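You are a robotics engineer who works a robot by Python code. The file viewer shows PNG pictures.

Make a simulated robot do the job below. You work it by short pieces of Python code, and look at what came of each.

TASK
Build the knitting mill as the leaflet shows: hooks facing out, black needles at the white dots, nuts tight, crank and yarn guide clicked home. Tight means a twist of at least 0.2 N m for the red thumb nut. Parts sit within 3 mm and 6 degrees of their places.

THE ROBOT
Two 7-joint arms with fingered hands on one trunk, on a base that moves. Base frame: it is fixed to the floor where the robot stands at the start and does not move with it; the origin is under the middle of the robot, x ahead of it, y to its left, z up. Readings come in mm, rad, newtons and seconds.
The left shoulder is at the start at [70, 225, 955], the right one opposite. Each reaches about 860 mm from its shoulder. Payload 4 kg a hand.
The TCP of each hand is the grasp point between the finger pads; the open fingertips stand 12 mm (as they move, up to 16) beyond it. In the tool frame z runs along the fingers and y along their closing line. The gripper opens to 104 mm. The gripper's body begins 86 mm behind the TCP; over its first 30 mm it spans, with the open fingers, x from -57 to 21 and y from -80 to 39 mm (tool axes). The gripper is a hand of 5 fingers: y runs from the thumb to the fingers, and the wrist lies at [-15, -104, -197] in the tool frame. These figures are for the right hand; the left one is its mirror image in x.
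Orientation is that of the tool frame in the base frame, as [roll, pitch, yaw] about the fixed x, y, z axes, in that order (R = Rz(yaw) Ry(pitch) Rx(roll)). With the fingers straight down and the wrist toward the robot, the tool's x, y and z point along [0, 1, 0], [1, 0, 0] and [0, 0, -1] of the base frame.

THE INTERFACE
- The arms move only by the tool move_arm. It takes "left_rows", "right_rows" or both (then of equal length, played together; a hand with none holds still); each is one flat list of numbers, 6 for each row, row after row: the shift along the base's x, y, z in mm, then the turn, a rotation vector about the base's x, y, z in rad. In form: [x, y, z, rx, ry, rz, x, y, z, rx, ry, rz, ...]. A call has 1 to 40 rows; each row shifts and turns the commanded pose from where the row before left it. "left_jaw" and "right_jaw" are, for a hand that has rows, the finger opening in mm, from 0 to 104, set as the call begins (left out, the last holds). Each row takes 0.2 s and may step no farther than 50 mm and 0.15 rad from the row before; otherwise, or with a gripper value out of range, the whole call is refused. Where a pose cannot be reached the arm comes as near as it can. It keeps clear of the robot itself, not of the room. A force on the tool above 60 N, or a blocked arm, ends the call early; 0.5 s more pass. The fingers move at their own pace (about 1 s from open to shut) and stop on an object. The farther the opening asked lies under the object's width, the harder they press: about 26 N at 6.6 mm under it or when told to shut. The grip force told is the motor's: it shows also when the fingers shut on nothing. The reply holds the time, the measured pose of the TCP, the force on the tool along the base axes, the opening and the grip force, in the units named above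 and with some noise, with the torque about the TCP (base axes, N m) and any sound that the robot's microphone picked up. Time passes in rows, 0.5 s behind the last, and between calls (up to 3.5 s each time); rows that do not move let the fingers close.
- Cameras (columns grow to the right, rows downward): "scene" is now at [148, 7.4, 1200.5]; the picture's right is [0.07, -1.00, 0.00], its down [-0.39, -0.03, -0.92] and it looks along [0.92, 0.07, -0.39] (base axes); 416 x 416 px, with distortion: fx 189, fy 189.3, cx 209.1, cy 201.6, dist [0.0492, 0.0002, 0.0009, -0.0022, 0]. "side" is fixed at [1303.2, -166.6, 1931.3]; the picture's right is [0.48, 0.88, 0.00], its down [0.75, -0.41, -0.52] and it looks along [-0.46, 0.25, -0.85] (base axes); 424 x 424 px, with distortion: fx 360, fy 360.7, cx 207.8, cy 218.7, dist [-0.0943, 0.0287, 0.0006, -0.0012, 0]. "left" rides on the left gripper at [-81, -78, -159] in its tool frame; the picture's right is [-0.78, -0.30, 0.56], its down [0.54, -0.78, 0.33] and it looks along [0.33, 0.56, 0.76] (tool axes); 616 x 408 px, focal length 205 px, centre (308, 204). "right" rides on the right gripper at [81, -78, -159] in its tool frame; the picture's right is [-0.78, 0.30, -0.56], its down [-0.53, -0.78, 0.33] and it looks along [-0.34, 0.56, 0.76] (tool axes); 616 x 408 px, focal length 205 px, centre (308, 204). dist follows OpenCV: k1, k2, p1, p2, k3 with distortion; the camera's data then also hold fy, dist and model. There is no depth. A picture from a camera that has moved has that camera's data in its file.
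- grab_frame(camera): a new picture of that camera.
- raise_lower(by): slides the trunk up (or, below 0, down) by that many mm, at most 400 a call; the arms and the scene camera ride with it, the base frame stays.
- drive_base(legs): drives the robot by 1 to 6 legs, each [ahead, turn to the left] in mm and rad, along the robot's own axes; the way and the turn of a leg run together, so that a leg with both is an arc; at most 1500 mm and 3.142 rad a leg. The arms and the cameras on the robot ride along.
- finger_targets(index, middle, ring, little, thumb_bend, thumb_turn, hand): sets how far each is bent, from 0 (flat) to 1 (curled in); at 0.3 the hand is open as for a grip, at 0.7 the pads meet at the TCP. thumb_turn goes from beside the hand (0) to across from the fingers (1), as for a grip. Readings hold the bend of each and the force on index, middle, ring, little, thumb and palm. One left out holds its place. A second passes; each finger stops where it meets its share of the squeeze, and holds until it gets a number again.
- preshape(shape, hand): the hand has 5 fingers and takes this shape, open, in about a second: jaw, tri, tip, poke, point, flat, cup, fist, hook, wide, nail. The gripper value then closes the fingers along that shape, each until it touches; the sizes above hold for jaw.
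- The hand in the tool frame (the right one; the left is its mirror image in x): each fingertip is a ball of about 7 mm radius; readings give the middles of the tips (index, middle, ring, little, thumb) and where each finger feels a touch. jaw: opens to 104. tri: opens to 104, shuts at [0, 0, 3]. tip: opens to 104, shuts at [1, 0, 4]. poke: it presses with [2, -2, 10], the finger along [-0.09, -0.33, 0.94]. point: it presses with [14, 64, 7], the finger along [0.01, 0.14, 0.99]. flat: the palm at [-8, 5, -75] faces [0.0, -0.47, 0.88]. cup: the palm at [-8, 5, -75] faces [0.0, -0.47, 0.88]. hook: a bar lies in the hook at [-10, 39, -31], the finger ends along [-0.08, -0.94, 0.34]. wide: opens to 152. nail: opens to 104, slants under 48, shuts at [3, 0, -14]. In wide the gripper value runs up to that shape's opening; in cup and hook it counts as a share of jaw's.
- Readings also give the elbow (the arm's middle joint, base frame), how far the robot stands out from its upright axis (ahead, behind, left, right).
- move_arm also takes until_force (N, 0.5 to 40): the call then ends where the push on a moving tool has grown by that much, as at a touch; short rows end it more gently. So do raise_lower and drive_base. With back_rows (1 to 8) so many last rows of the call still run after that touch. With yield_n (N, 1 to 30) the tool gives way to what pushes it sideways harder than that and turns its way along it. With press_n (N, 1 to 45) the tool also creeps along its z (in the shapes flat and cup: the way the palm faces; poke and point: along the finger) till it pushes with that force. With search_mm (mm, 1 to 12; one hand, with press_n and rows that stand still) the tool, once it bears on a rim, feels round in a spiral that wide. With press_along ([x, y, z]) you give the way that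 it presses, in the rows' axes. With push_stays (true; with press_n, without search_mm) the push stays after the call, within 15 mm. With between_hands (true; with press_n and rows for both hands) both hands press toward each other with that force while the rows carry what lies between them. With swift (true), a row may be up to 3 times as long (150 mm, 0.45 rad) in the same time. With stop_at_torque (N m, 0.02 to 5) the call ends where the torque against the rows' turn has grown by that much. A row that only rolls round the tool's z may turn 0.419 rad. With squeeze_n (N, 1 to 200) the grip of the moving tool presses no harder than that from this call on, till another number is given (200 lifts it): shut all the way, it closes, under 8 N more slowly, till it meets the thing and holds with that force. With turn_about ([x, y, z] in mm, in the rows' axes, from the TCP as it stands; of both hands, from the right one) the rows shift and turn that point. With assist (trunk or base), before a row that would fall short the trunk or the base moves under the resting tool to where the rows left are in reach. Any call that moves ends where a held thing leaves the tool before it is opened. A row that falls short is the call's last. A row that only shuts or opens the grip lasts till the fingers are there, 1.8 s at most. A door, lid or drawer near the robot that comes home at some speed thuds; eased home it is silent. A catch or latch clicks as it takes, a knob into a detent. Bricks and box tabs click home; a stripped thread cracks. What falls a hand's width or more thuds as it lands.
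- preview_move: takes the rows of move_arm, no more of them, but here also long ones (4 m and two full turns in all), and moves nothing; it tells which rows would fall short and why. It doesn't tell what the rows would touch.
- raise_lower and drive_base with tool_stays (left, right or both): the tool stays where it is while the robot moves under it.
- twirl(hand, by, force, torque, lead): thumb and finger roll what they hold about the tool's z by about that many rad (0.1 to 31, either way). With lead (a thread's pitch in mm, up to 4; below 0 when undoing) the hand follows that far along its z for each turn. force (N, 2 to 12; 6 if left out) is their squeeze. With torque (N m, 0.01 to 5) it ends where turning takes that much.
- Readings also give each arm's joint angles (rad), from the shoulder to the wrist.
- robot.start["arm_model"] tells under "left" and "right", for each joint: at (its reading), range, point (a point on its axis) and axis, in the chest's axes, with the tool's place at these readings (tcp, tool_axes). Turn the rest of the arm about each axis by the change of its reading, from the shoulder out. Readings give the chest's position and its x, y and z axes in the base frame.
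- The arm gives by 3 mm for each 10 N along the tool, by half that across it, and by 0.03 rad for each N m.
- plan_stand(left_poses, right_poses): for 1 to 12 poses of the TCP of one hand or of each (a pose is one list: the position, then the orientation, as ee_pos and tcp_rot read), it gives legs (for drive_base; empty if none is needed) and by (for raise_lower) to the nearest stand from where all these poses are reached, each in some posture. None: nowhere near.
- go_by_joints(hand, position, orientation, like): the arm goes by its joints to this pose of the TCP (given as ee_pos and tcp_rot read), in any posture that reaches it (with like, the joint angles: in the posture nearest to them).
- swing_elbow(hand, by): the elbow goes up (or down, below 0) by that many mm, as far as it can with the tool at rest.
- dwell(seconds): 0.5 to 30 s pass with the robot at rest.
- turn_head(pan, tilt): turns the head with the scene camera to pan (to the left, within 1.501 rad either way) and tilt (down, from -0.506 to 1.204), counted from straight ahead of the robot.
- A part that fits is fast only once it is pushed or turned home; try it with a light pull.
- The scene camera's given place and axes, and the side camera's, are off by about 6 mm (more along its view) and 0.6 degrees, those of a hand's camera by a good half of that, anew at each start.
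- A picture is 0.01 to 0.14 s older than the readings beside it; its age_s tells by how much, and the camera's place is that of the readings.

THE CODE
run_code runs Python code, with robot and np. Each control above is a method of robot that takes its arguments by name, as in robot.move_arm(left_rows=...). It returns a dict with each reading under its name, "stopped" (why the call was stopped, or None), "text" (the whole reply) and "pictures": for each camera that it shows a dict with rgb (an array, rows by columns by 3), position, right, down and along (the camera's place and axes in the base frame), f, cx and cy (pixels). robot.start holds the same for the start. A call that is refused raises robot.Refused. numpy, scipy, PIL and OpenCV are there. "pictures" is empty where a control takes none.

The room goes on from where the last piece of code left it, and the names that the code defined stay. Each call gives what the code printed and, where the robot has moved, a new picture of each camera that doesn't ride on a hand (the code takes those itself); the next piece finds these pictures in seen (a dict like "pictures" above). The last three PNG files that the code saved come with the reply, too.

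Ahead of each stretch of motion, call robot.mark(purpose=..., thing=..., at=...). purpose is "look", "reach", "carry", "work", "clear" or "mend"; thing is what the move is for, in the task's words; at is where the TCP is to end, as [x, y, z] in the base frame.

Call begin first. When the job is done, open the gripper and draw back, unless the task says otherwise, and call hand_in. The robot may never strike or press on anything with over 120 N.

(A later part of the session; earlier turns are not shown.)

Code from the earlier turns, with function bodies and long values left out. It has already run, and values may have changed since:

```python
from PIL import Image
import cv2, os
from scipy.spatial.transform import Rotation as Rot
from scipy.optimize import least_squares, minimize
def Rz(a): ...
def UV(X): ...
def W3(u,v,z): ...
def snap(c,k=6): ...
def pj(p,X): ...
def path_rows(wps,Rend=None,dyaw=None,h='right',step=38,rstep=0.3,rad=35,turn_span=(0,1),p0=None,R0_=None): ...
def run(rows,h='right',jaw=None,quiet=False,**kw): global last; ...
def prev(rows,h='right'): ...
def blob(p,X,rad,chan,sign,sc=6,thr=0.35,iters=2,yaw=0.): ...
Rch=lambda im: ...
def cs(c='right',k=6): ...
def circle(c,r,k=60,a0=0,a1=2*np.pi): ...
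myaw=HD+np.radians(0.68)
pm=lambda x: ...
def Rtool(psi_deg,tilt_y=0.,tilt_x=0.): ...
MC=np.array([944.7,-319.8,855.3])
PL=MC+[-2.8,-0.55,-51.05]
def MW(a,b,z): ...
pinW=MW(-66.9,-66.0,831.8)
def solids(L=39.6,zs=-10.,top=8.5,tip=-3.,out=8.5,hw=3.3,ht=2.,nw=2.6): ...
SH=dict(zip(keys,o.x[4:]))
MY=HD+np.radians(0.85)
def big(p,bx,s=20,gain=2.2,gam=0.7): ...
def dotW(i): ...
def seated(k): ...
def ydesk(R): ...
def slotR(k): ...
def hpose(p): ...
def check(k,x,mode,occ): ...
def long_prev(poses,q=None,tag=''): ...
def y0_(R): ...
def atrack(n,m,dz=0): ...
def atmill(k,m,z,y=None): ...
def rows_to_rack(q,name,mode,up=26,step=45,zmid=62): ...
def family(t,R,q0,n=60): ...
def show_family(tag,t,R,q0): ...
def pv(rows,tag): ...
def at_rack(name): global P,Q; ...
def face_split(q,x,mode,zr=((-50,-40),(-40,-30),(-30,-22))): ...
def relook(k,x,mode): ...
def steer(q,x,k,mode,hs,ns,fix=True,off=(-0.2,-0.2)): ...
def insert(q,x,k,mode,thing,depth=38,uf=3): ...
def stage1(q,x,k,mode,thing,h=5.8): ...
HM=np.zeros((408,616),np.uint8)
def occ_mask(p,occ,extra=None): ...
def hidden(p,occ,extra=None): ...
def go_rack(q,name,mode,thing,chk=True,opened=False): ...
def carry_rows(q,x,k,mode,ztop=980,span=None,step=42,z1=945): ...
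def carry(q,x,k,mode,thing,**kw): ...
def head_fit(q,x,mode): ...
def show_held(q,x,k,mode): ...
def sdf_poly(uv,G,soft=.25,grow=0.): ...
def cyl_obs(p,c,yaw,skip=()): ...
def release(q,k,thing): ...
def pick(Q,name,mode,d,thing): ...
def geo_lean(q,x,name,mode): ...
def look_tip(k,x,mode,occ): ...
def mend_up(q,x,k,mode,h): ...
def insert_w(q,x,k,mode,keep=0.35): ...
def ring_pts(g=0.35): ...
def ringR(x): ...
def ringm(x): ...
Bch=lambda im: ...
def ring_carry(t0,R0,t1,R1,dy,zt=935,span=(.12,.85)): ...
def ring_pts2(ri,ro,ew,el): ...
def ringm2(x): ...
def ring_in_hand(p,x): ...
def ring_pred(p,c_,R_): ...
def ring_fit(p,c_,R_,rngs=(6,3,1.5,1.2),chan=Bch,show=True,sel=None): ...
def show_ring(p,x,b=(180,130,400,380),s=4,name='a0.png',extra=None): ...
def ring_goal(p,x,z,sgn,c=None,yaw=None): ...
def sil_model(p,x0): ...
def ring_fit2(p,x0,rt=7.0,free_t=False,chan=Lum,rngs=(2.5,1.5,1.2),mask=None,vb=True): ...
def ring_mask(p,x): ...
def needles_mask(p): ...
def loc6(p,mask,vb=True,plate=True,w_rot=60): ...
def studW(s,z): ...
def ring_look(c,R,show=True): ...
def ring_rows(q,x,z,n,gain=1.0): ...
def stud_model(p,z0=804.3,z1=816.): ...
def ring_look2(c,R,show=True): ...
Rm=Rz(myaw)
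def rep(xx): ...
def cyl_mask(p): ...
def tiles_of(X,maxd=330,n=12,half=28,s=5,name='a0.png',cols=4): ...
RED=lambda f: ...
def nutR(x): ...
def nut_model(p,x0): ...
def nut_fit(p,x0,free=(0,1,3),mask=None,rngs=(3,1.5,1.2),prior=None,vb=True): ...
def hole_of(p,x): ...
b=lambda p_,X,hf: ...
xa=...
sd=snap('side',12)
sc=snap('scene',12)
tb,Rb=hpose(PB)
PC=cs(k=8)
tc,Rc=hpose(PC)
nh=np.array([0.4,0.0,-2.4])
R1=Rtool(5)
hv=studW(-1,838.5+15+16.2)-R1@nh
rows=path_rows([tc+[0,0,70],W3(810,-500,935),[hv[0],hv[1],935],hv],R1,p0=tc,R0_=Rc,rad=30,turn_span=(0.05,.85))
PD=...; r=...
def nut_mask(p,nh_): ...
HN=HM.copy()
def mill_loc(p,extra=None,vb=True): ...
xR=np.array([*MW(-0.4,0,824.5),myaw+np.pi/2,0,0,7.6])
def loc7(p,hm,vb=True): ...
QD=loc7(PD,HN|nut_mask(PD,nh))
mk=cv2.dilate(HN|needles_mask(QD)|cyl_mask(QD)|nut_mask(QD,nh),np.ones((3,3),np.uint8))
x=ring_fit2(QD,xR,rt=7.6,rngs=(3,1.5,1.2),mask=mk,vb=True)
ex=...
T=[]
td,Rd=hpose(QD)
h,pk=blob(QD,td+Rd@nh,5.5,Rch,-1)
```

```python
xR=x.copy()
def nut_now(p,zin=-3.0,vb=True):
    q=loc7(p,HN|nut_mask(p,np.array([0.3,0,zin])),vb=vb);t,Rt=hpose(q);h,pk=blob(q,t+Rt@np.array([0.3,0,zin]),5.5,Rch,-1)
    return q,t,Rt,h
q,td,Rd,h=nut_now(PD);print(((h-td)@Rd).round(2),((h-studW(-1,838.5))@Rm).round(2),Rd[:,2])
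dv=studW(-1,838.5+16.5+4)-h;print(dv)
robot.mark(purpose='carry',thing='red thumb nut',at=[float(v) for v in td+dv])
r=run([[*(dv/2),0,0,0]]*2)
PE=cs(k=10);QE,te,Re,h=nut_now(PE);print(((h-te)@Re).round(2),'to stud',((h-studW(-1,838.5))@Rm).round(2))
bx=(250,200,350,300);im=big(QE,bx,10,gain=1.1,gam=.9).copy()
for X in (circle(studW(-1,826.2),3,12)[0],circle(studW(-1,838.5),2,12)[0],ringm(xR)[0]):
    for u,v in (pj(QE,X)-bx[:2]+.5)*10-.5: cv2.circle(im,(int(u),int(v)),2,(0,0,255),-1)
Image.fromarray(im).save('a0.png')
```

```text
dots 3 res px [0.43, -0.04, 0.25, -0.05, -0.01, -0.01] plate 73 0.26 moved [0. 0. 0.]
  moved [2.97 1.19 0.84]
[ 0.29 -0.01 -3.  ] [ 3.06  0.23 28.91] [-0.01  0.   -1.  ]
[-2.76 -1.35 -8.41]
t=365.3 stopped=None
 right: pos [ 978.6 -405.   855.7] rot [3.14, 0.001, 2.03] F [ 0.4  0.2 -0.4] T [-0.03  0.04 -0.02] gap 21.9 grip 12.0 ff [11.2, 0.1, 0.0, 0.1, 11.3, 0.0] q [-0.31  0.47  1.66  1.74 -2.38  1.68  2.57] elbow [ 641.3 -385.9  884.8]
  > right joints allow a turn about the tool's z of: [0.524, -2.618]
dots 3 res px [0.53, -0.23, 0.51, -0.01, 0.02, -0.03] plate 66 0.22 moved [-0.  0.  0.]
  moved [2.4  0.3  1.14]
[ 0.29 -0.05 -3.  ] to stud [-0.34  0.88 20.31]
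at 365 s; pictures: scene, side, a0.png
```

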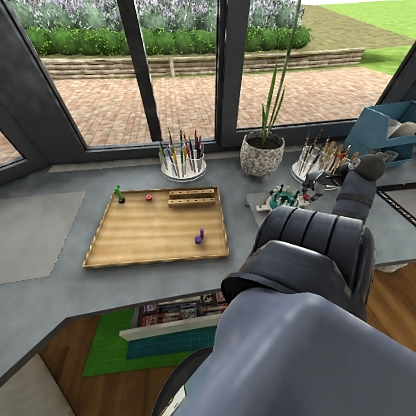

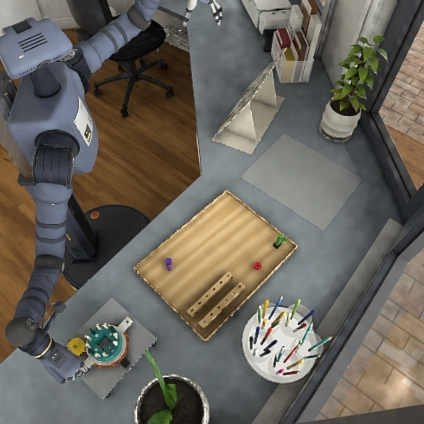

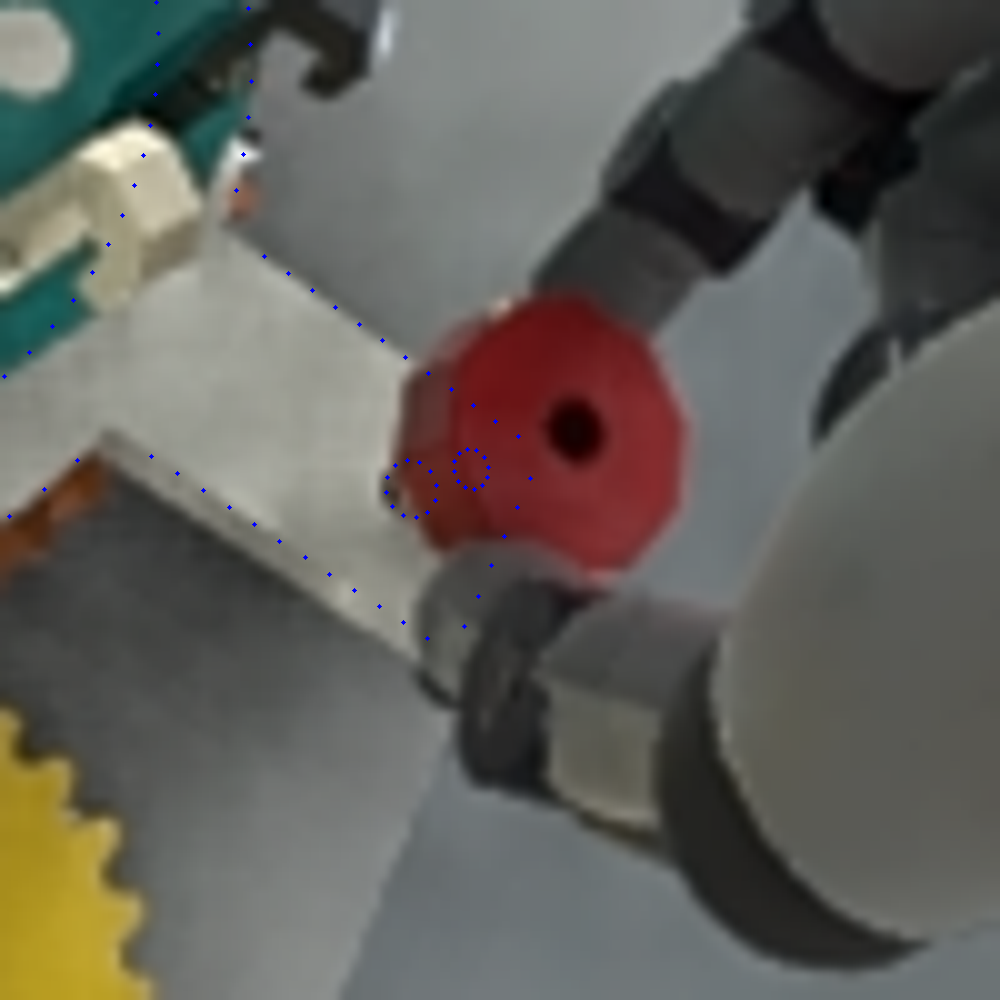

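```python
dv=studW(-1,0)-h;dv[2]=-1.5
robot.mark(purpose='carry',thing='red thumb nut',at=[float(v) for v in te+dv+[0,0,-5]])
r=run([[*dv,0,0,0]]+[[0,0,-1.2,0,0,0]]*8,until_force=3)
print(r.get('right_touch'),r['right_fingertips'])
PF=cs(k=10);QF,tf,Rf,h=nut_now(PF);print(((h-tf)@Rf).round(2),'to stud',((h-studW(-1,838.5))@Rm).round(2))
def show_nut(q,s_,name='a0.png'):
    bx=(260,205,340,285);im=big(q,bx,12,gain=1.3,gam=.85).copy()
    for X in (circle(studW(s_,826.2),3,12)[0],circle(studW(s_,838.5),2,12)[0],ringm(xR)[0]):
        for u,v in (pj(q,X)-bx[:2]+.5)*12-.5: cv2.circle(im,(int(u),int(v)),2,(0,0,255),-1)
    Image.fromarray(im).save(name)
show_nut(QF,-1)
```

```text
t=367.4 stopped=None
 right: pos [ 979.1 -405.7  845.3] rot [3.14, -0.001, 2.03] F [ 1.3  0.9 -0.5] T [-0.01 -0.02 -0.01] gap 21.0 grip 11.8 ff [11.9, 0.1, 0.0, 0.0, 10.4, 0.0] q [-0.31  0.45  1.65  1.72 -2.38  1.66  2.55] elbow [ 639.2 -386.2  883.9]
  > right joints allow a turn about the tool's z of: [0.524, -5.934]
[[-0.1, 13.2, 4.9], None, None, None, [1.2, -13.6, 3.0]] [[-0.6, 16.2, 3.6], [-9.6, -2.0, -59.0], [-25.6, -4.0, -64.9], [-36.8, -4.9, -70.3], [0.2, -18.4, 2.6]]
dots 3 res px [0.65, -0.24, 0.59, 0.01, 0.02, -0.03] plate 59 0.19 moved [ 0.06 -0.   -0.  ]
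  moved [1.83 1.71 1.57]
[ 0.69 -0.18 -3.  ] to stud [-0.28 -0.07  9.64]
at 367 s; pictures: scene, side, a0.png
```

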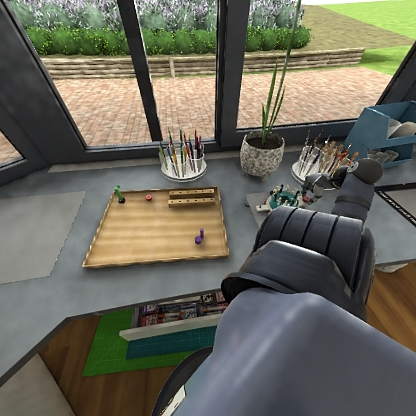

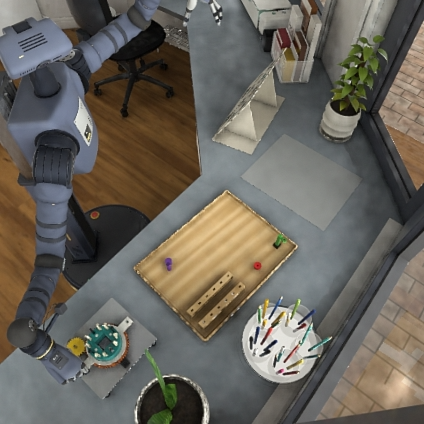

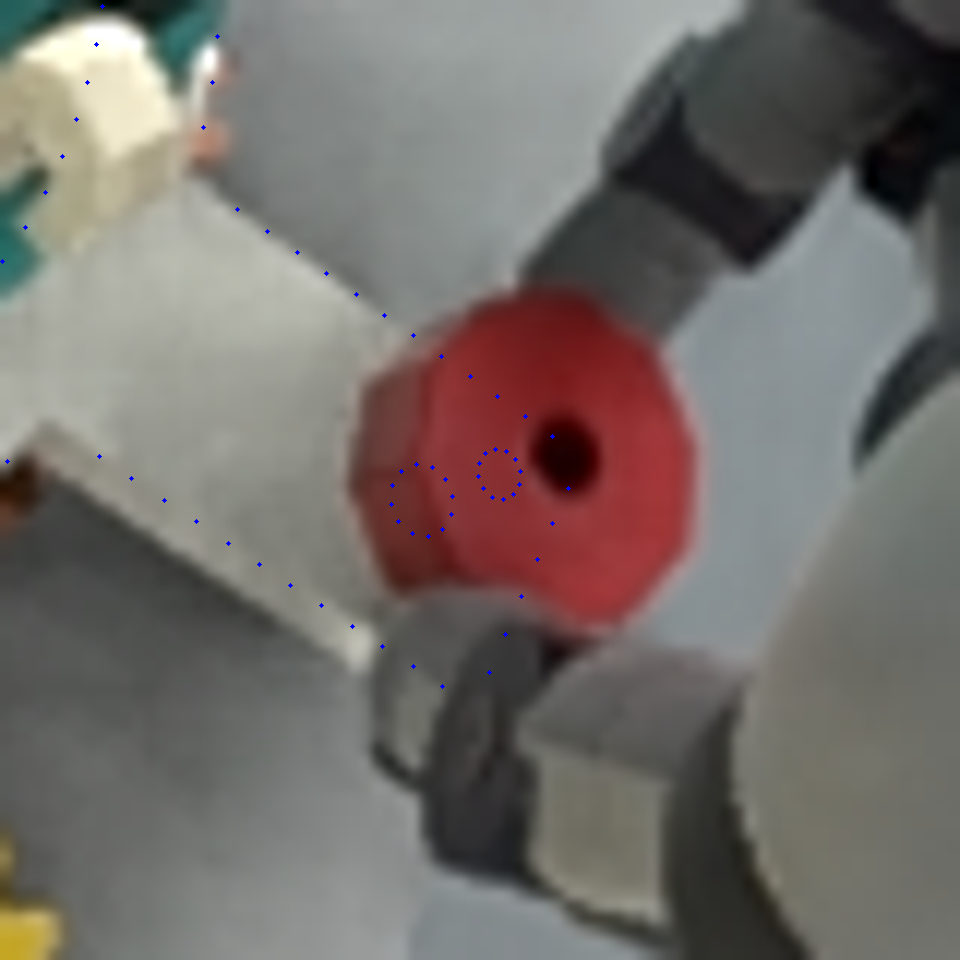

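```python
robot.mark(purpose='carry',thing='red thumb nut',at=[float(v) for v in tf+[0,0,-3]])
r=run([[0,0,-1.0,0,0,0]]*6,until_force=3)
print(r.get('right_touch'),r['right_fingertips'],[l for l in r['text'].split('\n') if 'sound' in l.lower() or 'heard' in l.lower()])
PG=cs(k=10);QG,tg,Rg_,h=nut_now(PG);print(((h-tg)@Rg_).round(2),'to stud',((h-studW(-1,838.5))@Rm).round(2))
show_nut(QG,-1)
```

```text
t=369.2 stopped=stopped in row 6 (right hand): the force on the tool changed by as much as was asked; the commanded pose now lies on the row's line, as far along as the tool got
 right: pos [ 978.1 -404.9  841.3] rot [3.139, -0.001, 2.028] F [1.1 1.1 2.2] T [-0.02  0.05  0.02] gap 21.0 grip 12.4 ff [11.6, 0.0, 0.1, 0.0, 10.8, 0.0] q [-0.31  0.45  1.65  1.72 -2.39  1.65  2.55] elbow [ 637.8 -385.5  883.9]
  > right joints allow a turn about the tool's z of: [0.524, -5.934]
  > stopped in row 6 (right hand): the force on the tool changed by as much as was asked; the commanded pose now lies on the row's line, as far along as the tool got
[[0.0, 12.5, 3.9], None, None, None, [1.0, -13.3, 3.2]] [[0.1, 16.6, 4.0], [-9.6, -2.0, -59.0], [-25.6, -4.0, -64.9], [-36.8, -4.9, -70.3], [0.2, -18.4, 2.6]] []
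dots 3 res px [0.6, -0.11, 0.55, 0.01, 0.02, -0.03] plate 60 0.26 moved [ 0. -0.  0.]
  moved [3.41 1.97 0.23]
[ 0.57  0.25 -3.  ] to stud [0.36 0.1  7.58]
at 369 s; pictures: scene, side, a0.png
```

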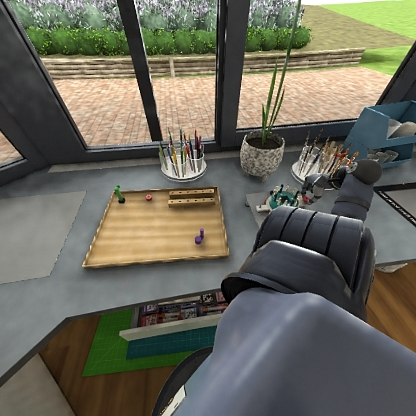

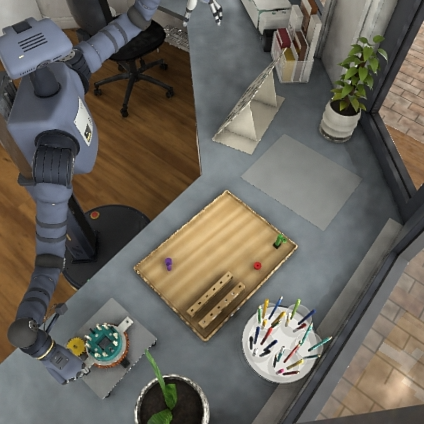

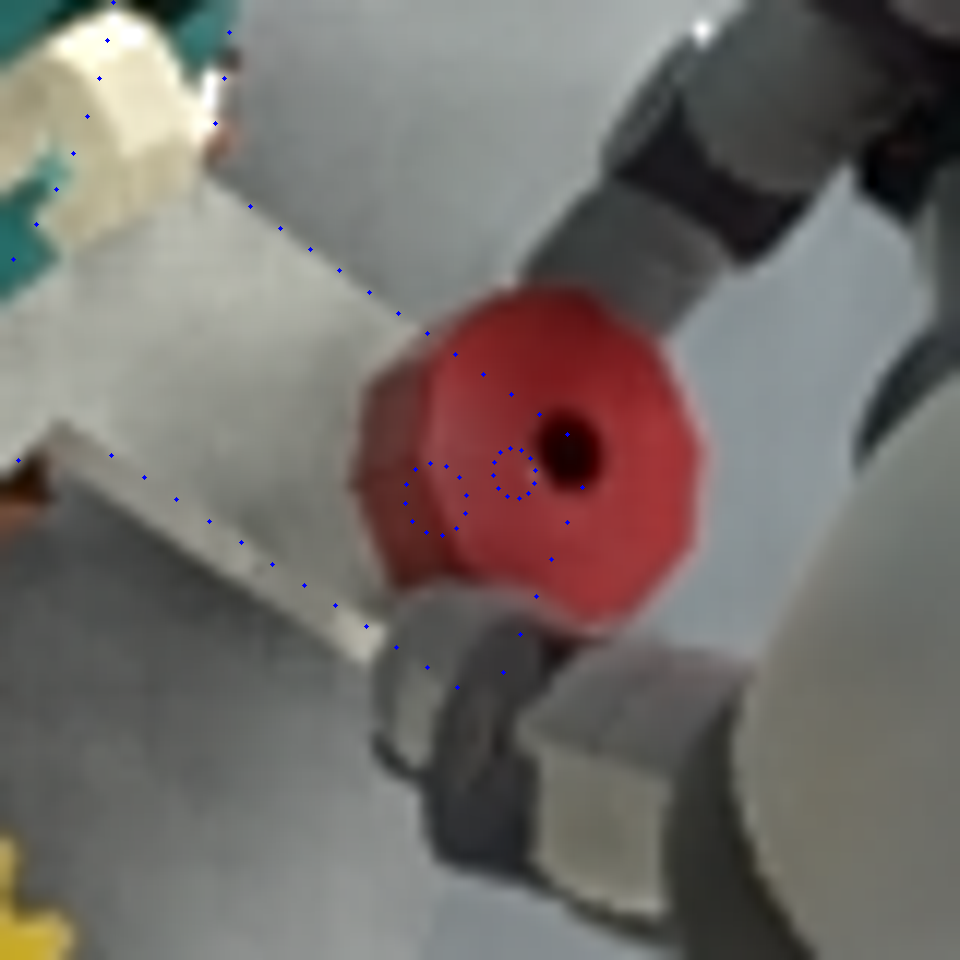

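```python
def nut_z(q,s_,z0=845):
    h,pk=blob(q,studW(s_,z0),5.5,Rch,-1);o=q['position'];d=(h-o)/np.linalg.norm(h-o);S=studW(s_,0)
    k=((S-o)[:2]@d[:2])/(d[:2]@d[:2]);X=o+k*d;return X[2],np.linalg.norm((X-S)[:2]),X
def nut_state(s_,z0,p=None,yaw0=0):
    p=cs(k=10) if p is None else p
    q=loc7(p,HN|nut_mask(p,np.array([0.3,0,-3.])),vb=False);z,e,X=nut_z(q,s_,z0);t,Rt=hpose(q)
    print('nut top z',z.round(2),'off',e.round(2),'hand',((t-studW(s_,0))@Rm).round(2));return q,z
nut_state(-1,845,PG)
robot.mark(purpose='work',thing='red thumb nut',at=[float(v) for v in tg+[0,0,-1]])
last=robot.twirl(hand='right',by=6.3,force=6,torque=0.08,lead=1.0);print(last['text'][:900])
QH,z=nut_state(-1,844);show_nut(QH,-1)
```

```text
nut top z 846.36 off 0.32 hand [  0.11  -0.47 843.07]
time_s: 387.7
left_ee_pos: [223.0, 392.8, 1251.9]
left_tcp_rot: [-3.139, 0.003, 2.743]
left_ft_force: [1.0, 1.3, -0.4]
left_wrist_torque: [0.0, -0.01, 0.03]
left_finger_gap: 104.0
left_grip_force: 0.1
left_shape: jaw
left_bend: [0.3, 0.3, 0.3, 0.3, 0.3, 0.97]
left_finger forces: [0.0, 0.1, 0.0, 0.0, 0.0, 0.1]
left_fingertips: [[-6.2, 58.2, 3.5], [10.4, 58.8, 4.6], [27.8, 59.2, -0.1], [42.7, 56.9, -18.6], [0.9, -59.4, 1.7]]
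left_joint angles: [1.693, 0.806, -0.73, 1.618, 1.203, -2.005, 0.581]
left_elbow: [-11.1, 242.4, 1197.4]
right_ee_pos: [978.5, -406.5, 841.8]
right_tcp_rot: [3.139, -0.001, 2.028]
right_ft_force: [0.2, 0.2, -1.0]
right_wrist_torque: [0.0, 0.02, 0.01]
right_finger_gap: 26.2
right_grip_force: 0.1
right_shape: tip
right_bend: [0.6, 0.96, 0.97, 0.99, 0.63, 1.0]
right_finger forces: [0.1, 0.0, 0.0, 0.1, 0.1, 0.0]
right_fingertips: [[7.4, 19.9, 3.9], [-8.9, -3.0, -51.6], [-2
nut top z 845.05 off 0.03 hand [ -0.86  -1.   841.89]
at 388 s; pictures: scene, side, a0.png
```

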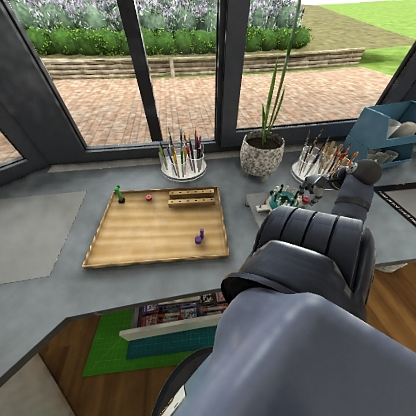

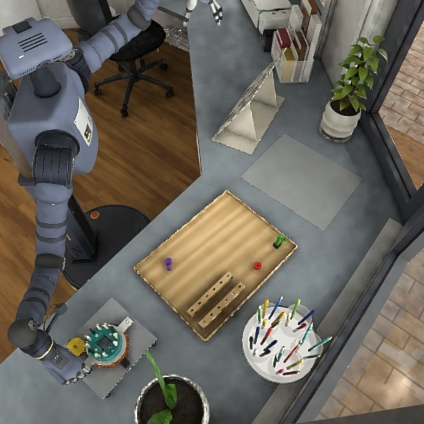

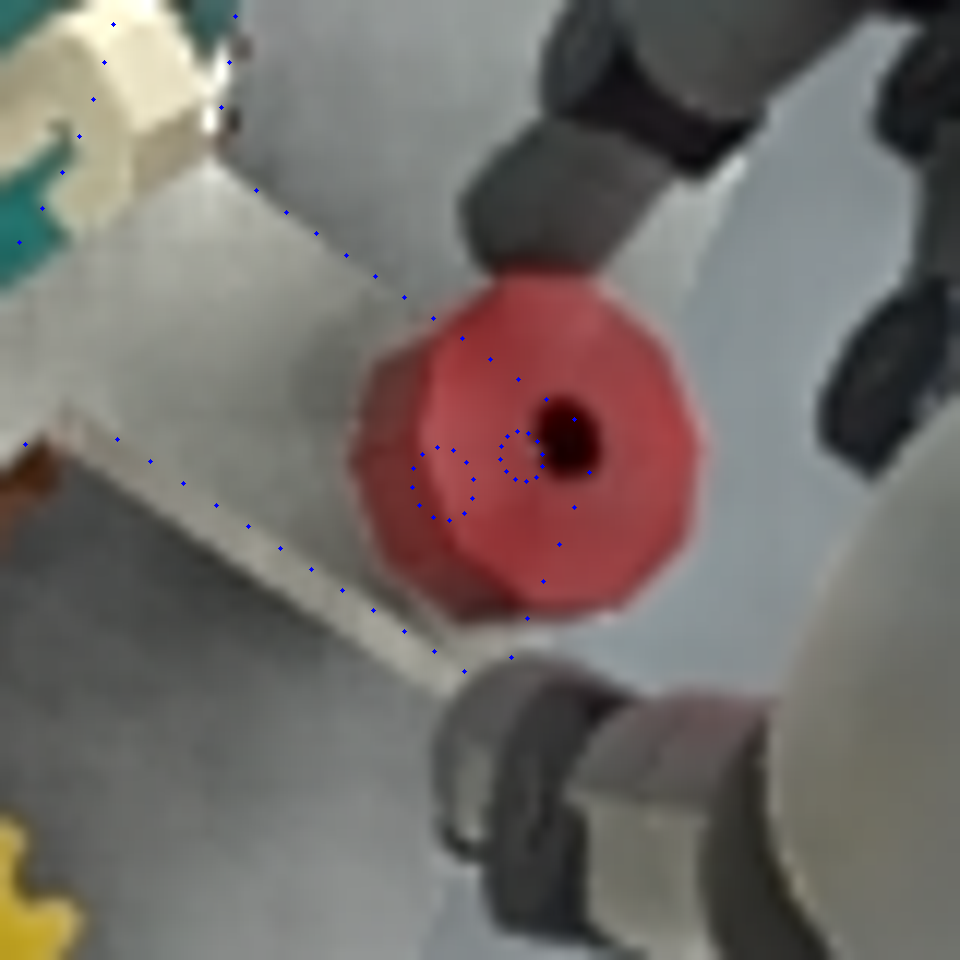

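```python
print(last['text'][850:]);print(last['stopped']);print([k for k in last.keys()])
```

```text
rtips: [[7.4, 19.9, 3.9], [-8.9, -3.0, -51.6], [-25.0, -6.0, -59.8], [-37.3, -6.4, -66.1], [-6.6, -20.3, 3.1]]
right_joint angles: [-0.309, 0.447, 1.648, 1.721, -2.384, 1.648, 2.545]
right_elbow: [635.3, -383.8, 883.7]
trunk travel left (down, up): [-652.0, 288.0]
robot x, y, heading: [292.2, -215.8, 1.167]
stands out: [609.0, 270.0, 535.0, 771.0]
chest position: [290.1, -216.2, 1157.0]
chest axes: [[0.3932, 0.9194, -0.0001], [-0.9194, 0.3932, 0.0], [0.0001, 0.0001, 1.0]]
head pan, tilt: [-0.948, 0.801]
fingers rolled: 6.266
strokes: 9
None
['stopped', 'text', 'time_s', 'left_ee_pos', 'left_tcp_rot', 'left_ft_force', 'left_wrist_torque', 'left_finger_gap', 'left_grip_force', 'left_shape', 'left_bend', 'left_finger forces', 'left_fingertips', 'left_joint angles', 'left_elbow', 'right_ee_pos', 'right_tcp_rot', 'right_ft_force', 'right_wrist_torque', 'right_finger_gap', 'right_grip_force', 'right_shape', 'right_bend', 'right_finger forces', 'right_fingertips', 'right_joint angles', 'right_elbow', 'trunk travel left (down, up)', 'robot x, y, heading', 'stands out', 'chest position', 'chest axes', 'head pan, tilt', 'fingers rolled', 'strokes', 'pictures']
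at 388 s; pictures: none, as the robot has not moved
```

```python
def tail(r): print(r['stopped'],'|',r['text'][r['text'].find('head pan'):].split('\n',1)[-1].replace('\n',' | '),r['right_ee_pos'],r['right_ft_force'],r['right_wrist_torque'],r['right_finger_gap'])
robot.mark(purpose='work',thing='red thumb nut',at=[float(v) for v in studW(-1,839)])
last=robot.twirl(hand='right',by=19,force=6,torque=0.08,lead=1.1);tail(last)
QI,z=nut_state(-1,842);show_nut(QI,-1)
```

```text
the grip shut on nothing | fingers rolled: 14.94 | strokes: 20 | stopped: the grip shut on nothing [982.7, -412.5, 842.8] [0.7, -0.6, 0.1] [0.02, 0.01, -0.02] 0.0
nut top z 842.45 off 5.35 hand [  7.23  -9.18 843.68]
at 468 s; pictures: scene, side, a0.png
```

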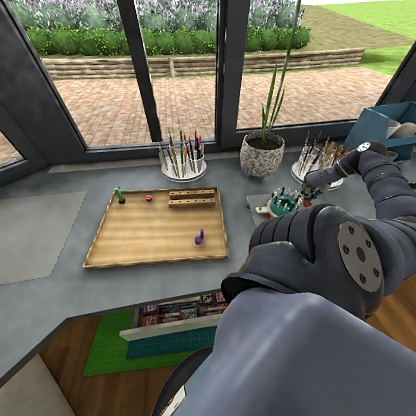

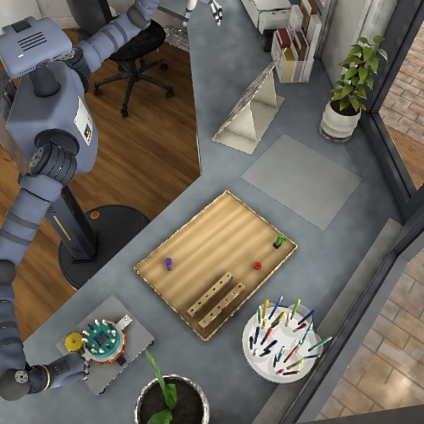

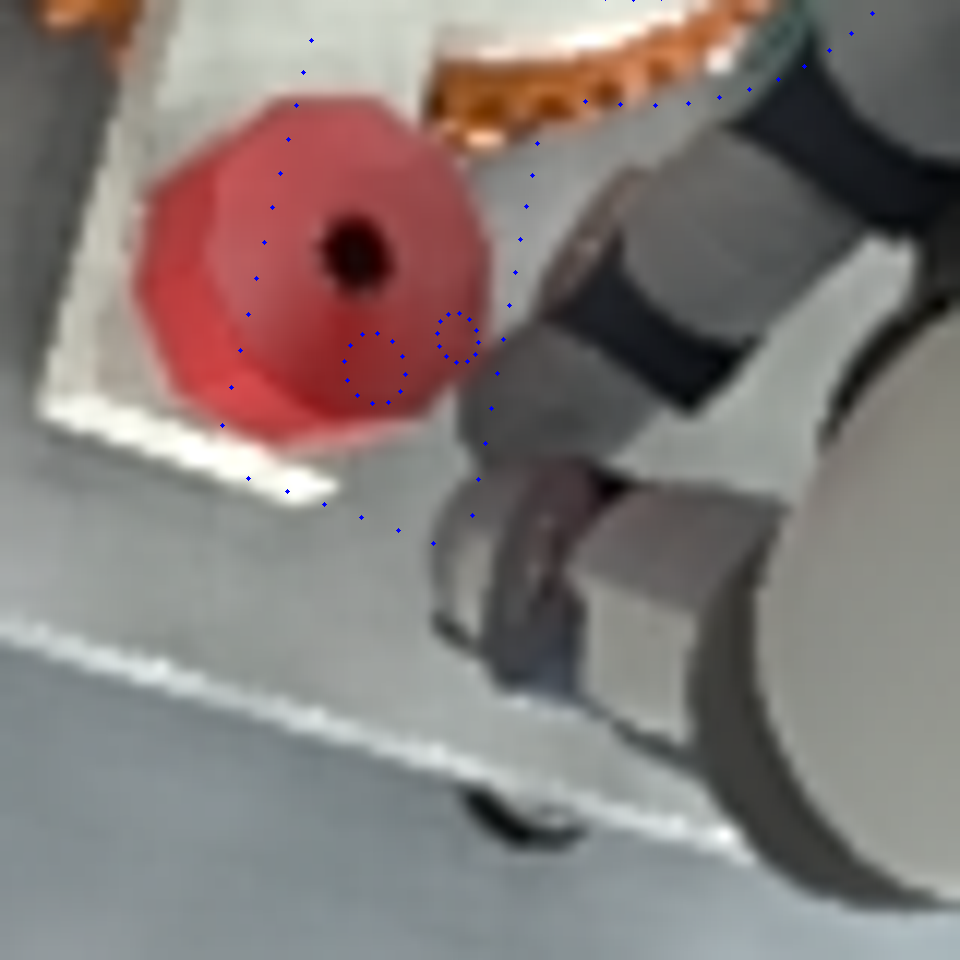

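```python
print(last['text'][last['text'].find('right_ee'):])
PI=cs(k=10);ti,Ri=hpose(PI);print(ydesk(Ri),Ri[:,2])
Image.fromarray(big(PI,(0,0,616,408),2,gain=1.1,gam=.9)).save('a0.png')
sd2=snap('side',12);sc2=snap('scene',12)
Image.fromarray(np.hstack([big(sd,b(sd,MC-[0,0,25],62),6,gain=1.1,gam=.9),big(sd2,b(sd,MC-[0,0,25],62),6,gain=1.1,gam=.9)])).save('a1.png')
Image.fromarray(np.hstack([big(sc,b(sc,MC-[0,0,25],70),5,gain=1.1,gam=.9),big(sc2,b(sc,MC-[0,0,25],70),5,gain=1.1,gam=.9)])).save('a2.png')
```

```text
right_ee_pos: [982.7, -412.5, 842.8]
right_tcp_rot: [3.139, 0.05, -3.017]
right_ft_force: [0.7, -0.6, 0.1]
right_mean force: [-0.06, 0.1, -0.04]
right_wrist_torque: [0.02, 0.01, -0.02]
right_finger_gap: 0.0
right_grip_force: 8.9
right_shape: tip
right_bend: [0.7, 0.97, 0.98, 0.99, 0.7, 1.0]
right_finger forces: [0.0, 0.0, 0.1, 0.1, 0.0, 0.0]
right_fingertips: [[1.1, 4.8, 4.3], [-9.7, -3.8, -52.6], [-24.7, -6.0, -59.7], [-36.4, -8.0, -66.0], [-1.0, -6.0, 3.7]]
right_joint angles: [-0.939, 0.817, 1.374, 1.117, -1.421, 1.662, 1.466]
right_elbow: [691.0, -494.6, 1028.3]
trunk travel left (down, up): [-655.0, 285.0]
robot x, y, heading: [292.2, -215.8, 1.169]
stands out: [608.0, 270.0, 536.0, 828.0]
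chest position: [289.8, -214.2, 1159.4]
chest axes: [[0.3931, 0.9195, -0.0001], [-0.9195, 0.3931, 0.0001], [0.0001, 0.0, 1.0]]
head pan, tilt: [-0.948, 0.801]
fingers rolled: 14.94
strokes: 20
stopped: the grip shut on nothing
75.97313020856375 [ 0.05  0.01 -1.  ]
at 468 s; pictures: a0.png, a1.png, a2.png
```

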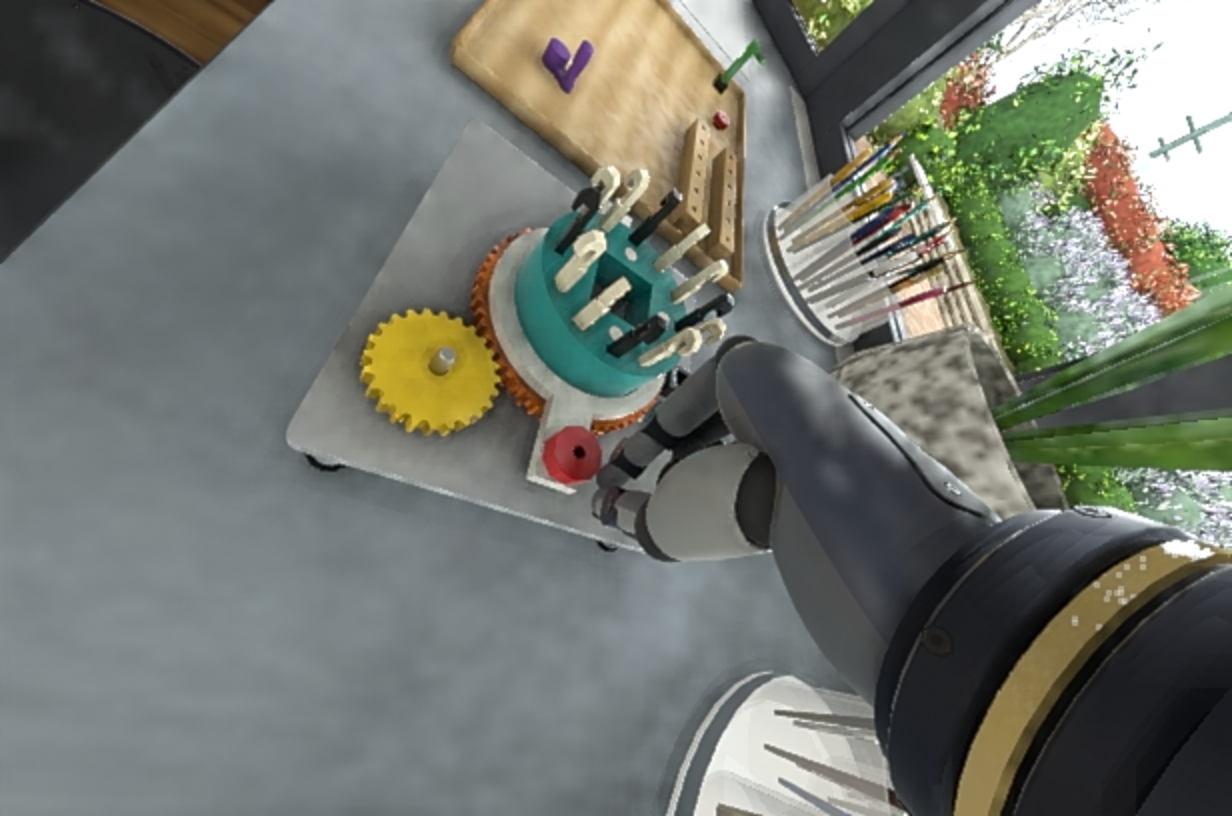

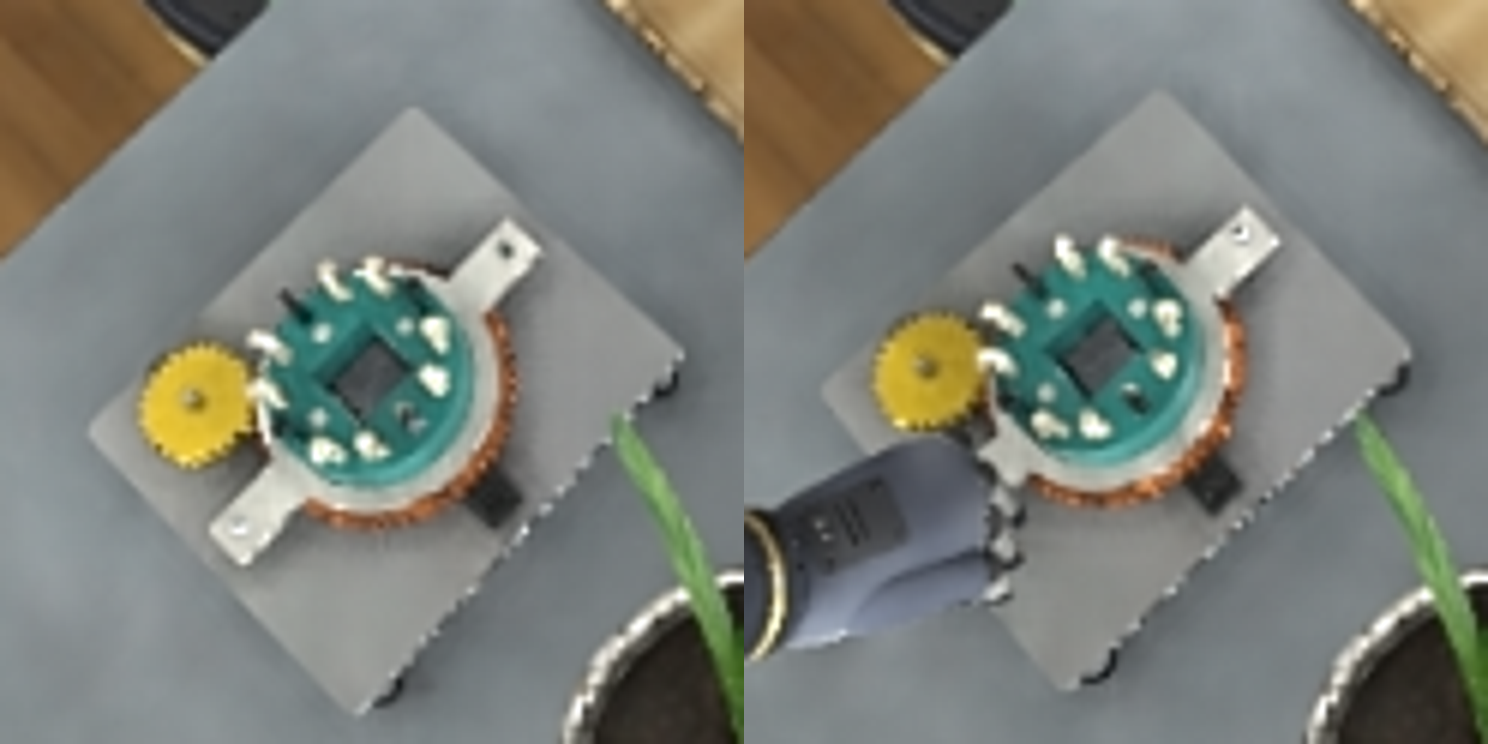

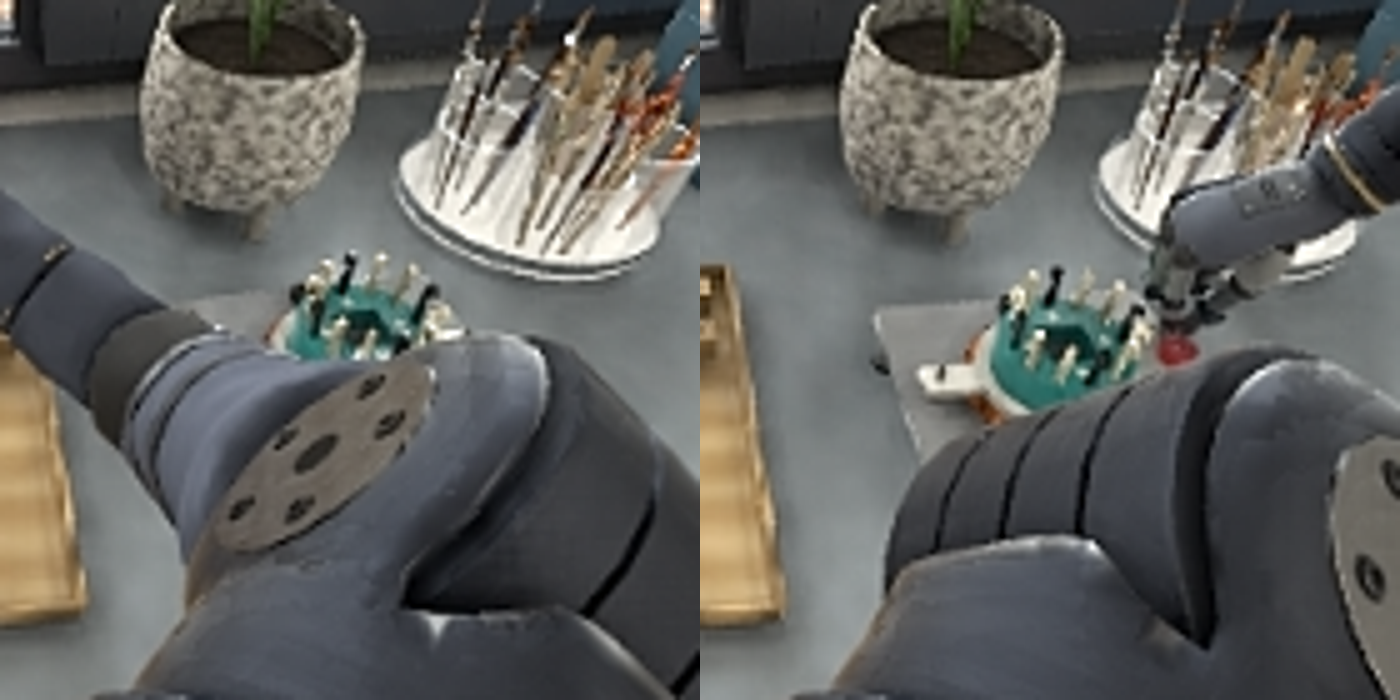

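```python
print(MC,MY,PL,myaw,pinW)
# first guess from hand-picked points in PI (a0.png is 2x)
obs=[(MW(-66.9,-66.0,831.8),(446,355)),(studW(-1,843),(579,452)),(dotW(0) if False else MW(0,-29.05,855.7),(616,333))]
def Tf(z,X): return (X-MC)@Rz(z[2]).T+MC+[z[0],z[1],0]
f=lambda z:np.concatenate([pj(PI,Tf(z,X))[0]-(np.array(u)+.5)/2+.5 for X,u in obs])
s=least_squares(f,[0,0,0.]);print(s.x,np.degrees(s.x[2]),s.fun.round(1));z0=s.x
```

```text
[ 944.7 -319.8  855.3] 0.3848352986419518 [ 941.9  -320.35  804.25] 0.3818682389135614 [ 907.21 -405.98  831.8 ]
[-13.75  -2.84  -0.05] -2.6350745483765943 [ 0.  -0.1  0.4 -0.4 -0.6  0.7]
at 468 s; pictures: none, as the robot has not moved
```

```python
def move_mill(dx,dy,dth):
    global MC,MY,PL,myaw,pinW,xR,Rm
    T=lambda X:(np.array(X)-MC)@Rz(dth).T+MC+[dx,dy,0]
    PL=T(PL);pinW=T(pinW);xR=xR.copy();xR[:3]=T(xR[:3]);xR[3]+=dth;MC=MC+[dx,dy,0];MY+=dth;myaw+=dth;Rm=Rz(myaw)
MILL0=(MC.copy(),MY,PL.copy(),myaw,pinW.copy(),xR.copy())
move_mill(*z0)
def nutw_mask(p,s_,z=843):
    m=np.zeros((408,616),np.uint8);V=np.vstack([circle(studW(s_,z),14.5,20)[0],circle(studW(s_,z-12),14.5,20)[0]]);cv2.fillConvexPoly(m,cv2.convexHull(np.round(pj(p,V)).astype(np.int32)),1);return m
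def pinion_mask(p):
    m=np.zeros((408,616),np.uint8);V=np.vstack([circle([*pinW[:2],816.3],30,30)[0],circle([*pinW[:2],804.3],30,30)[0]]);cv2.fillConvexPoly(m,cv2.convexHull(np.round(pj(p,V)).astype(np.int32)),1);return m
def absorb(p,q):
    """turn the camera's correction into a planar move of the mill"""
    D=np.array([p['right'],p['down'],p['along']]).T@np.array([q['right'],q['down'],q['along']])
    X=D@(MC-q['position'])+p['position'];rv=Rot.from_matrix(D).as_rotvec();print('mill moves',(X-MC).round(2),np.degrees(rv).round(2));move_mill(X[0]-MC[0],X[1]-MC[1],rv[2])
QI=loc7(PI,HN|nutw_mask(PI,-1));absorb(PI,QI);QI=loc7(PI,HN|nutw_mask(PI,-1))
print(MC-MILL0[0],np.degrees(myaw-MILL0[3]))
def overlay(q,bx,s=6,name='a0.png',nuts=((-1,843),),extra=None):
    im=big(q,bx,s,gain=1.15,gam=.9).copy();P_=lambda X:(pj(q,X)-bx[:2]+.5)*s-.5
    for j in range(12):
        oo,RR=seated(j)
        for V in solids(L=26.2,**SH): cv2.polylines(im,[cv2.convexHull(np.round(P_(oo+V@RR.T)).astype(np.int32))],True,(255,0,255),1)
    for u,v in P_(ringm(xR)[0]): cv2.circle(im,(int(u),int(v)),1,(255,0,0),-1)
    ex=[circle(MC,48.5,60)[0],pm([*PL,myaw,103.3,115.6])[0],circle(pinW,4,12)[0],circle([*pinW[:2],816.3],28,40)[0],circle(MW(0,0,816.3),66.8,80)[0]]+[circle(dotW(i),4,8)[0] for i in range(4)]+[circle(studW(s_,z),3,10)[0] for s_,z in nuts]
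    if extra is not None: ex.append(extra)
    for u,v in P_(np.vstack(ex)): cv2.circle(im,(int(u),int(v)),1,(0,0,255),-1)
    Image.fromarray(im).save(name)
overlay(QI,(170,70,380,270),6)
print(nut_z(QI,-1,843))
mk=cv2.dilate(HN|needles_mask(QI)|cyl_mask(QI)|nutw_mask(QI,-1),np.ones((3,3),np.uint8))
x=ring_fit2(QI,xR,rt=7.6,rngs=(3,1.5,1.2),mask=mk,vb=True);rep(x)
```

```text
dots 1 res px [0.01, 0.03] plate 58 0.14 moved [0.15 0.77 0.77]
  moved [7.91 7.9  4.46]
mill moves [ 0.1  -3.12  2.62] [ 2.12 -1.64 -1.29]
dots 0 res px [] plate 47 0.11 moved [ 0.35  0.01 -0.4 ]
  moved [-0.74 -2.48  4.03]
[-13.65  -5.97   0.  ] -3.9243693797429713
(np.float64(847.8280903146504), np.float64(0.27120601647893433), array([ 958.55, -411.68,  847.83]))
  n [42] med 0.19 inl 30
bottom centre [ -0.2    0.69 -32.01] z 823.3 normal [-0.05 -0.09  0.99] yaw 2.01 [array([-3.06,  0.27, -7.25]), array([  3.66,   1.11, -23.17])]
at 468 s; pictures: a0.png
```

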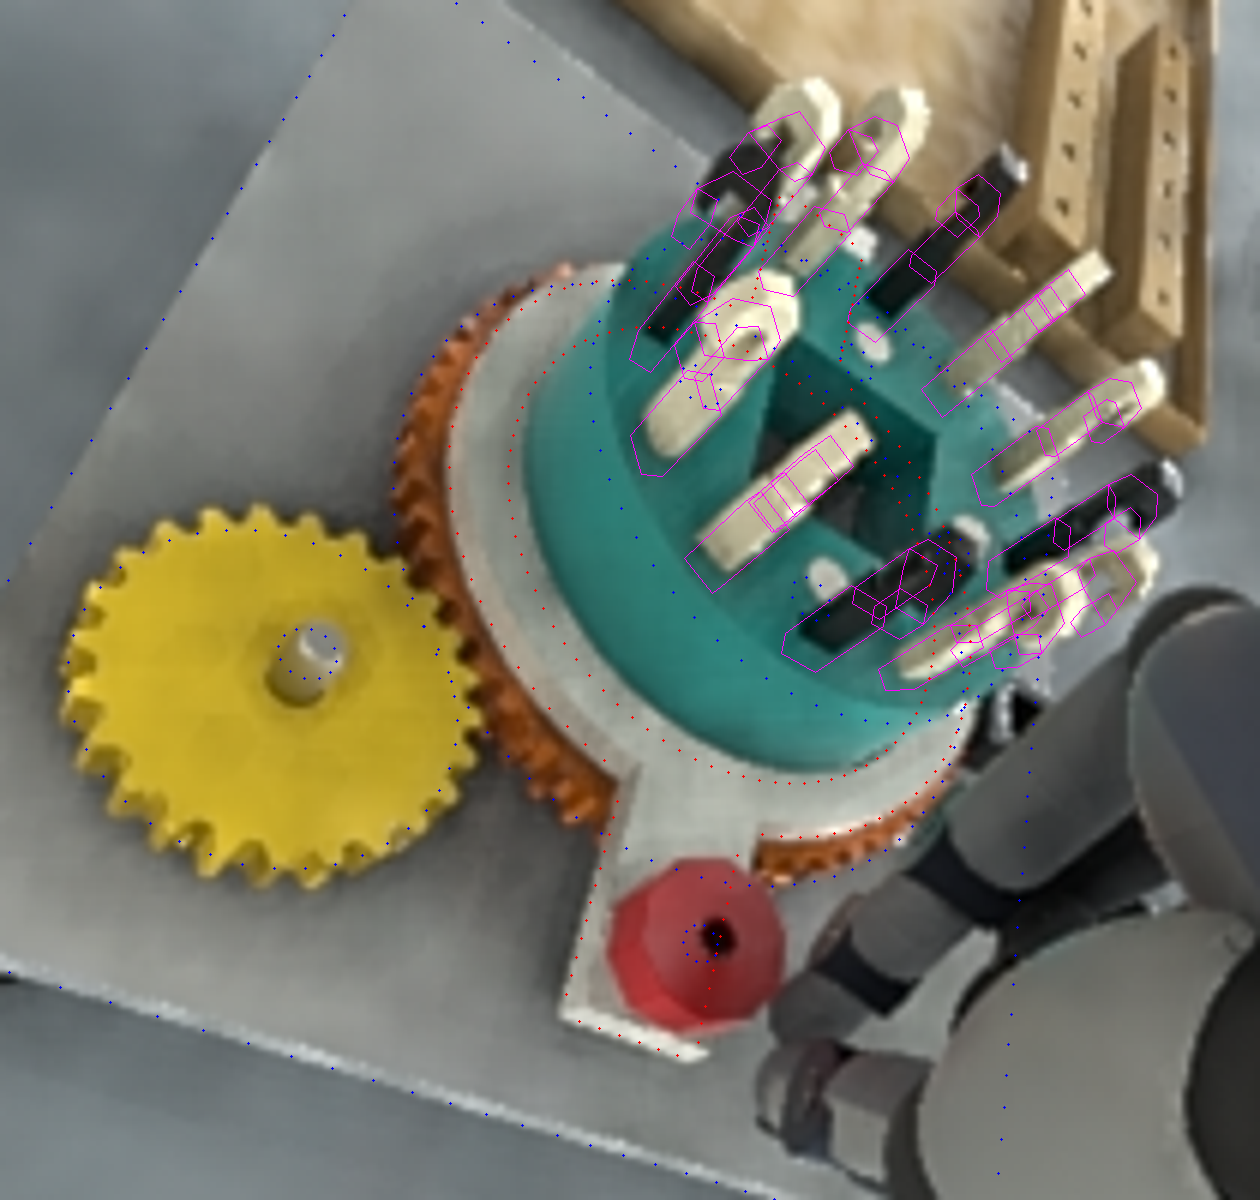

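```python
MC,MY,PL,myaw,pinW,xR=[np.copy(v) if isinstance(v,np.ndarray) else v for v in MILL0];Rm=Rz(myaw)
move_mill(*z0)
overlay(PI,(130,50,380,290),5)
```

```text
at 468 s; pictures: a0.png
```

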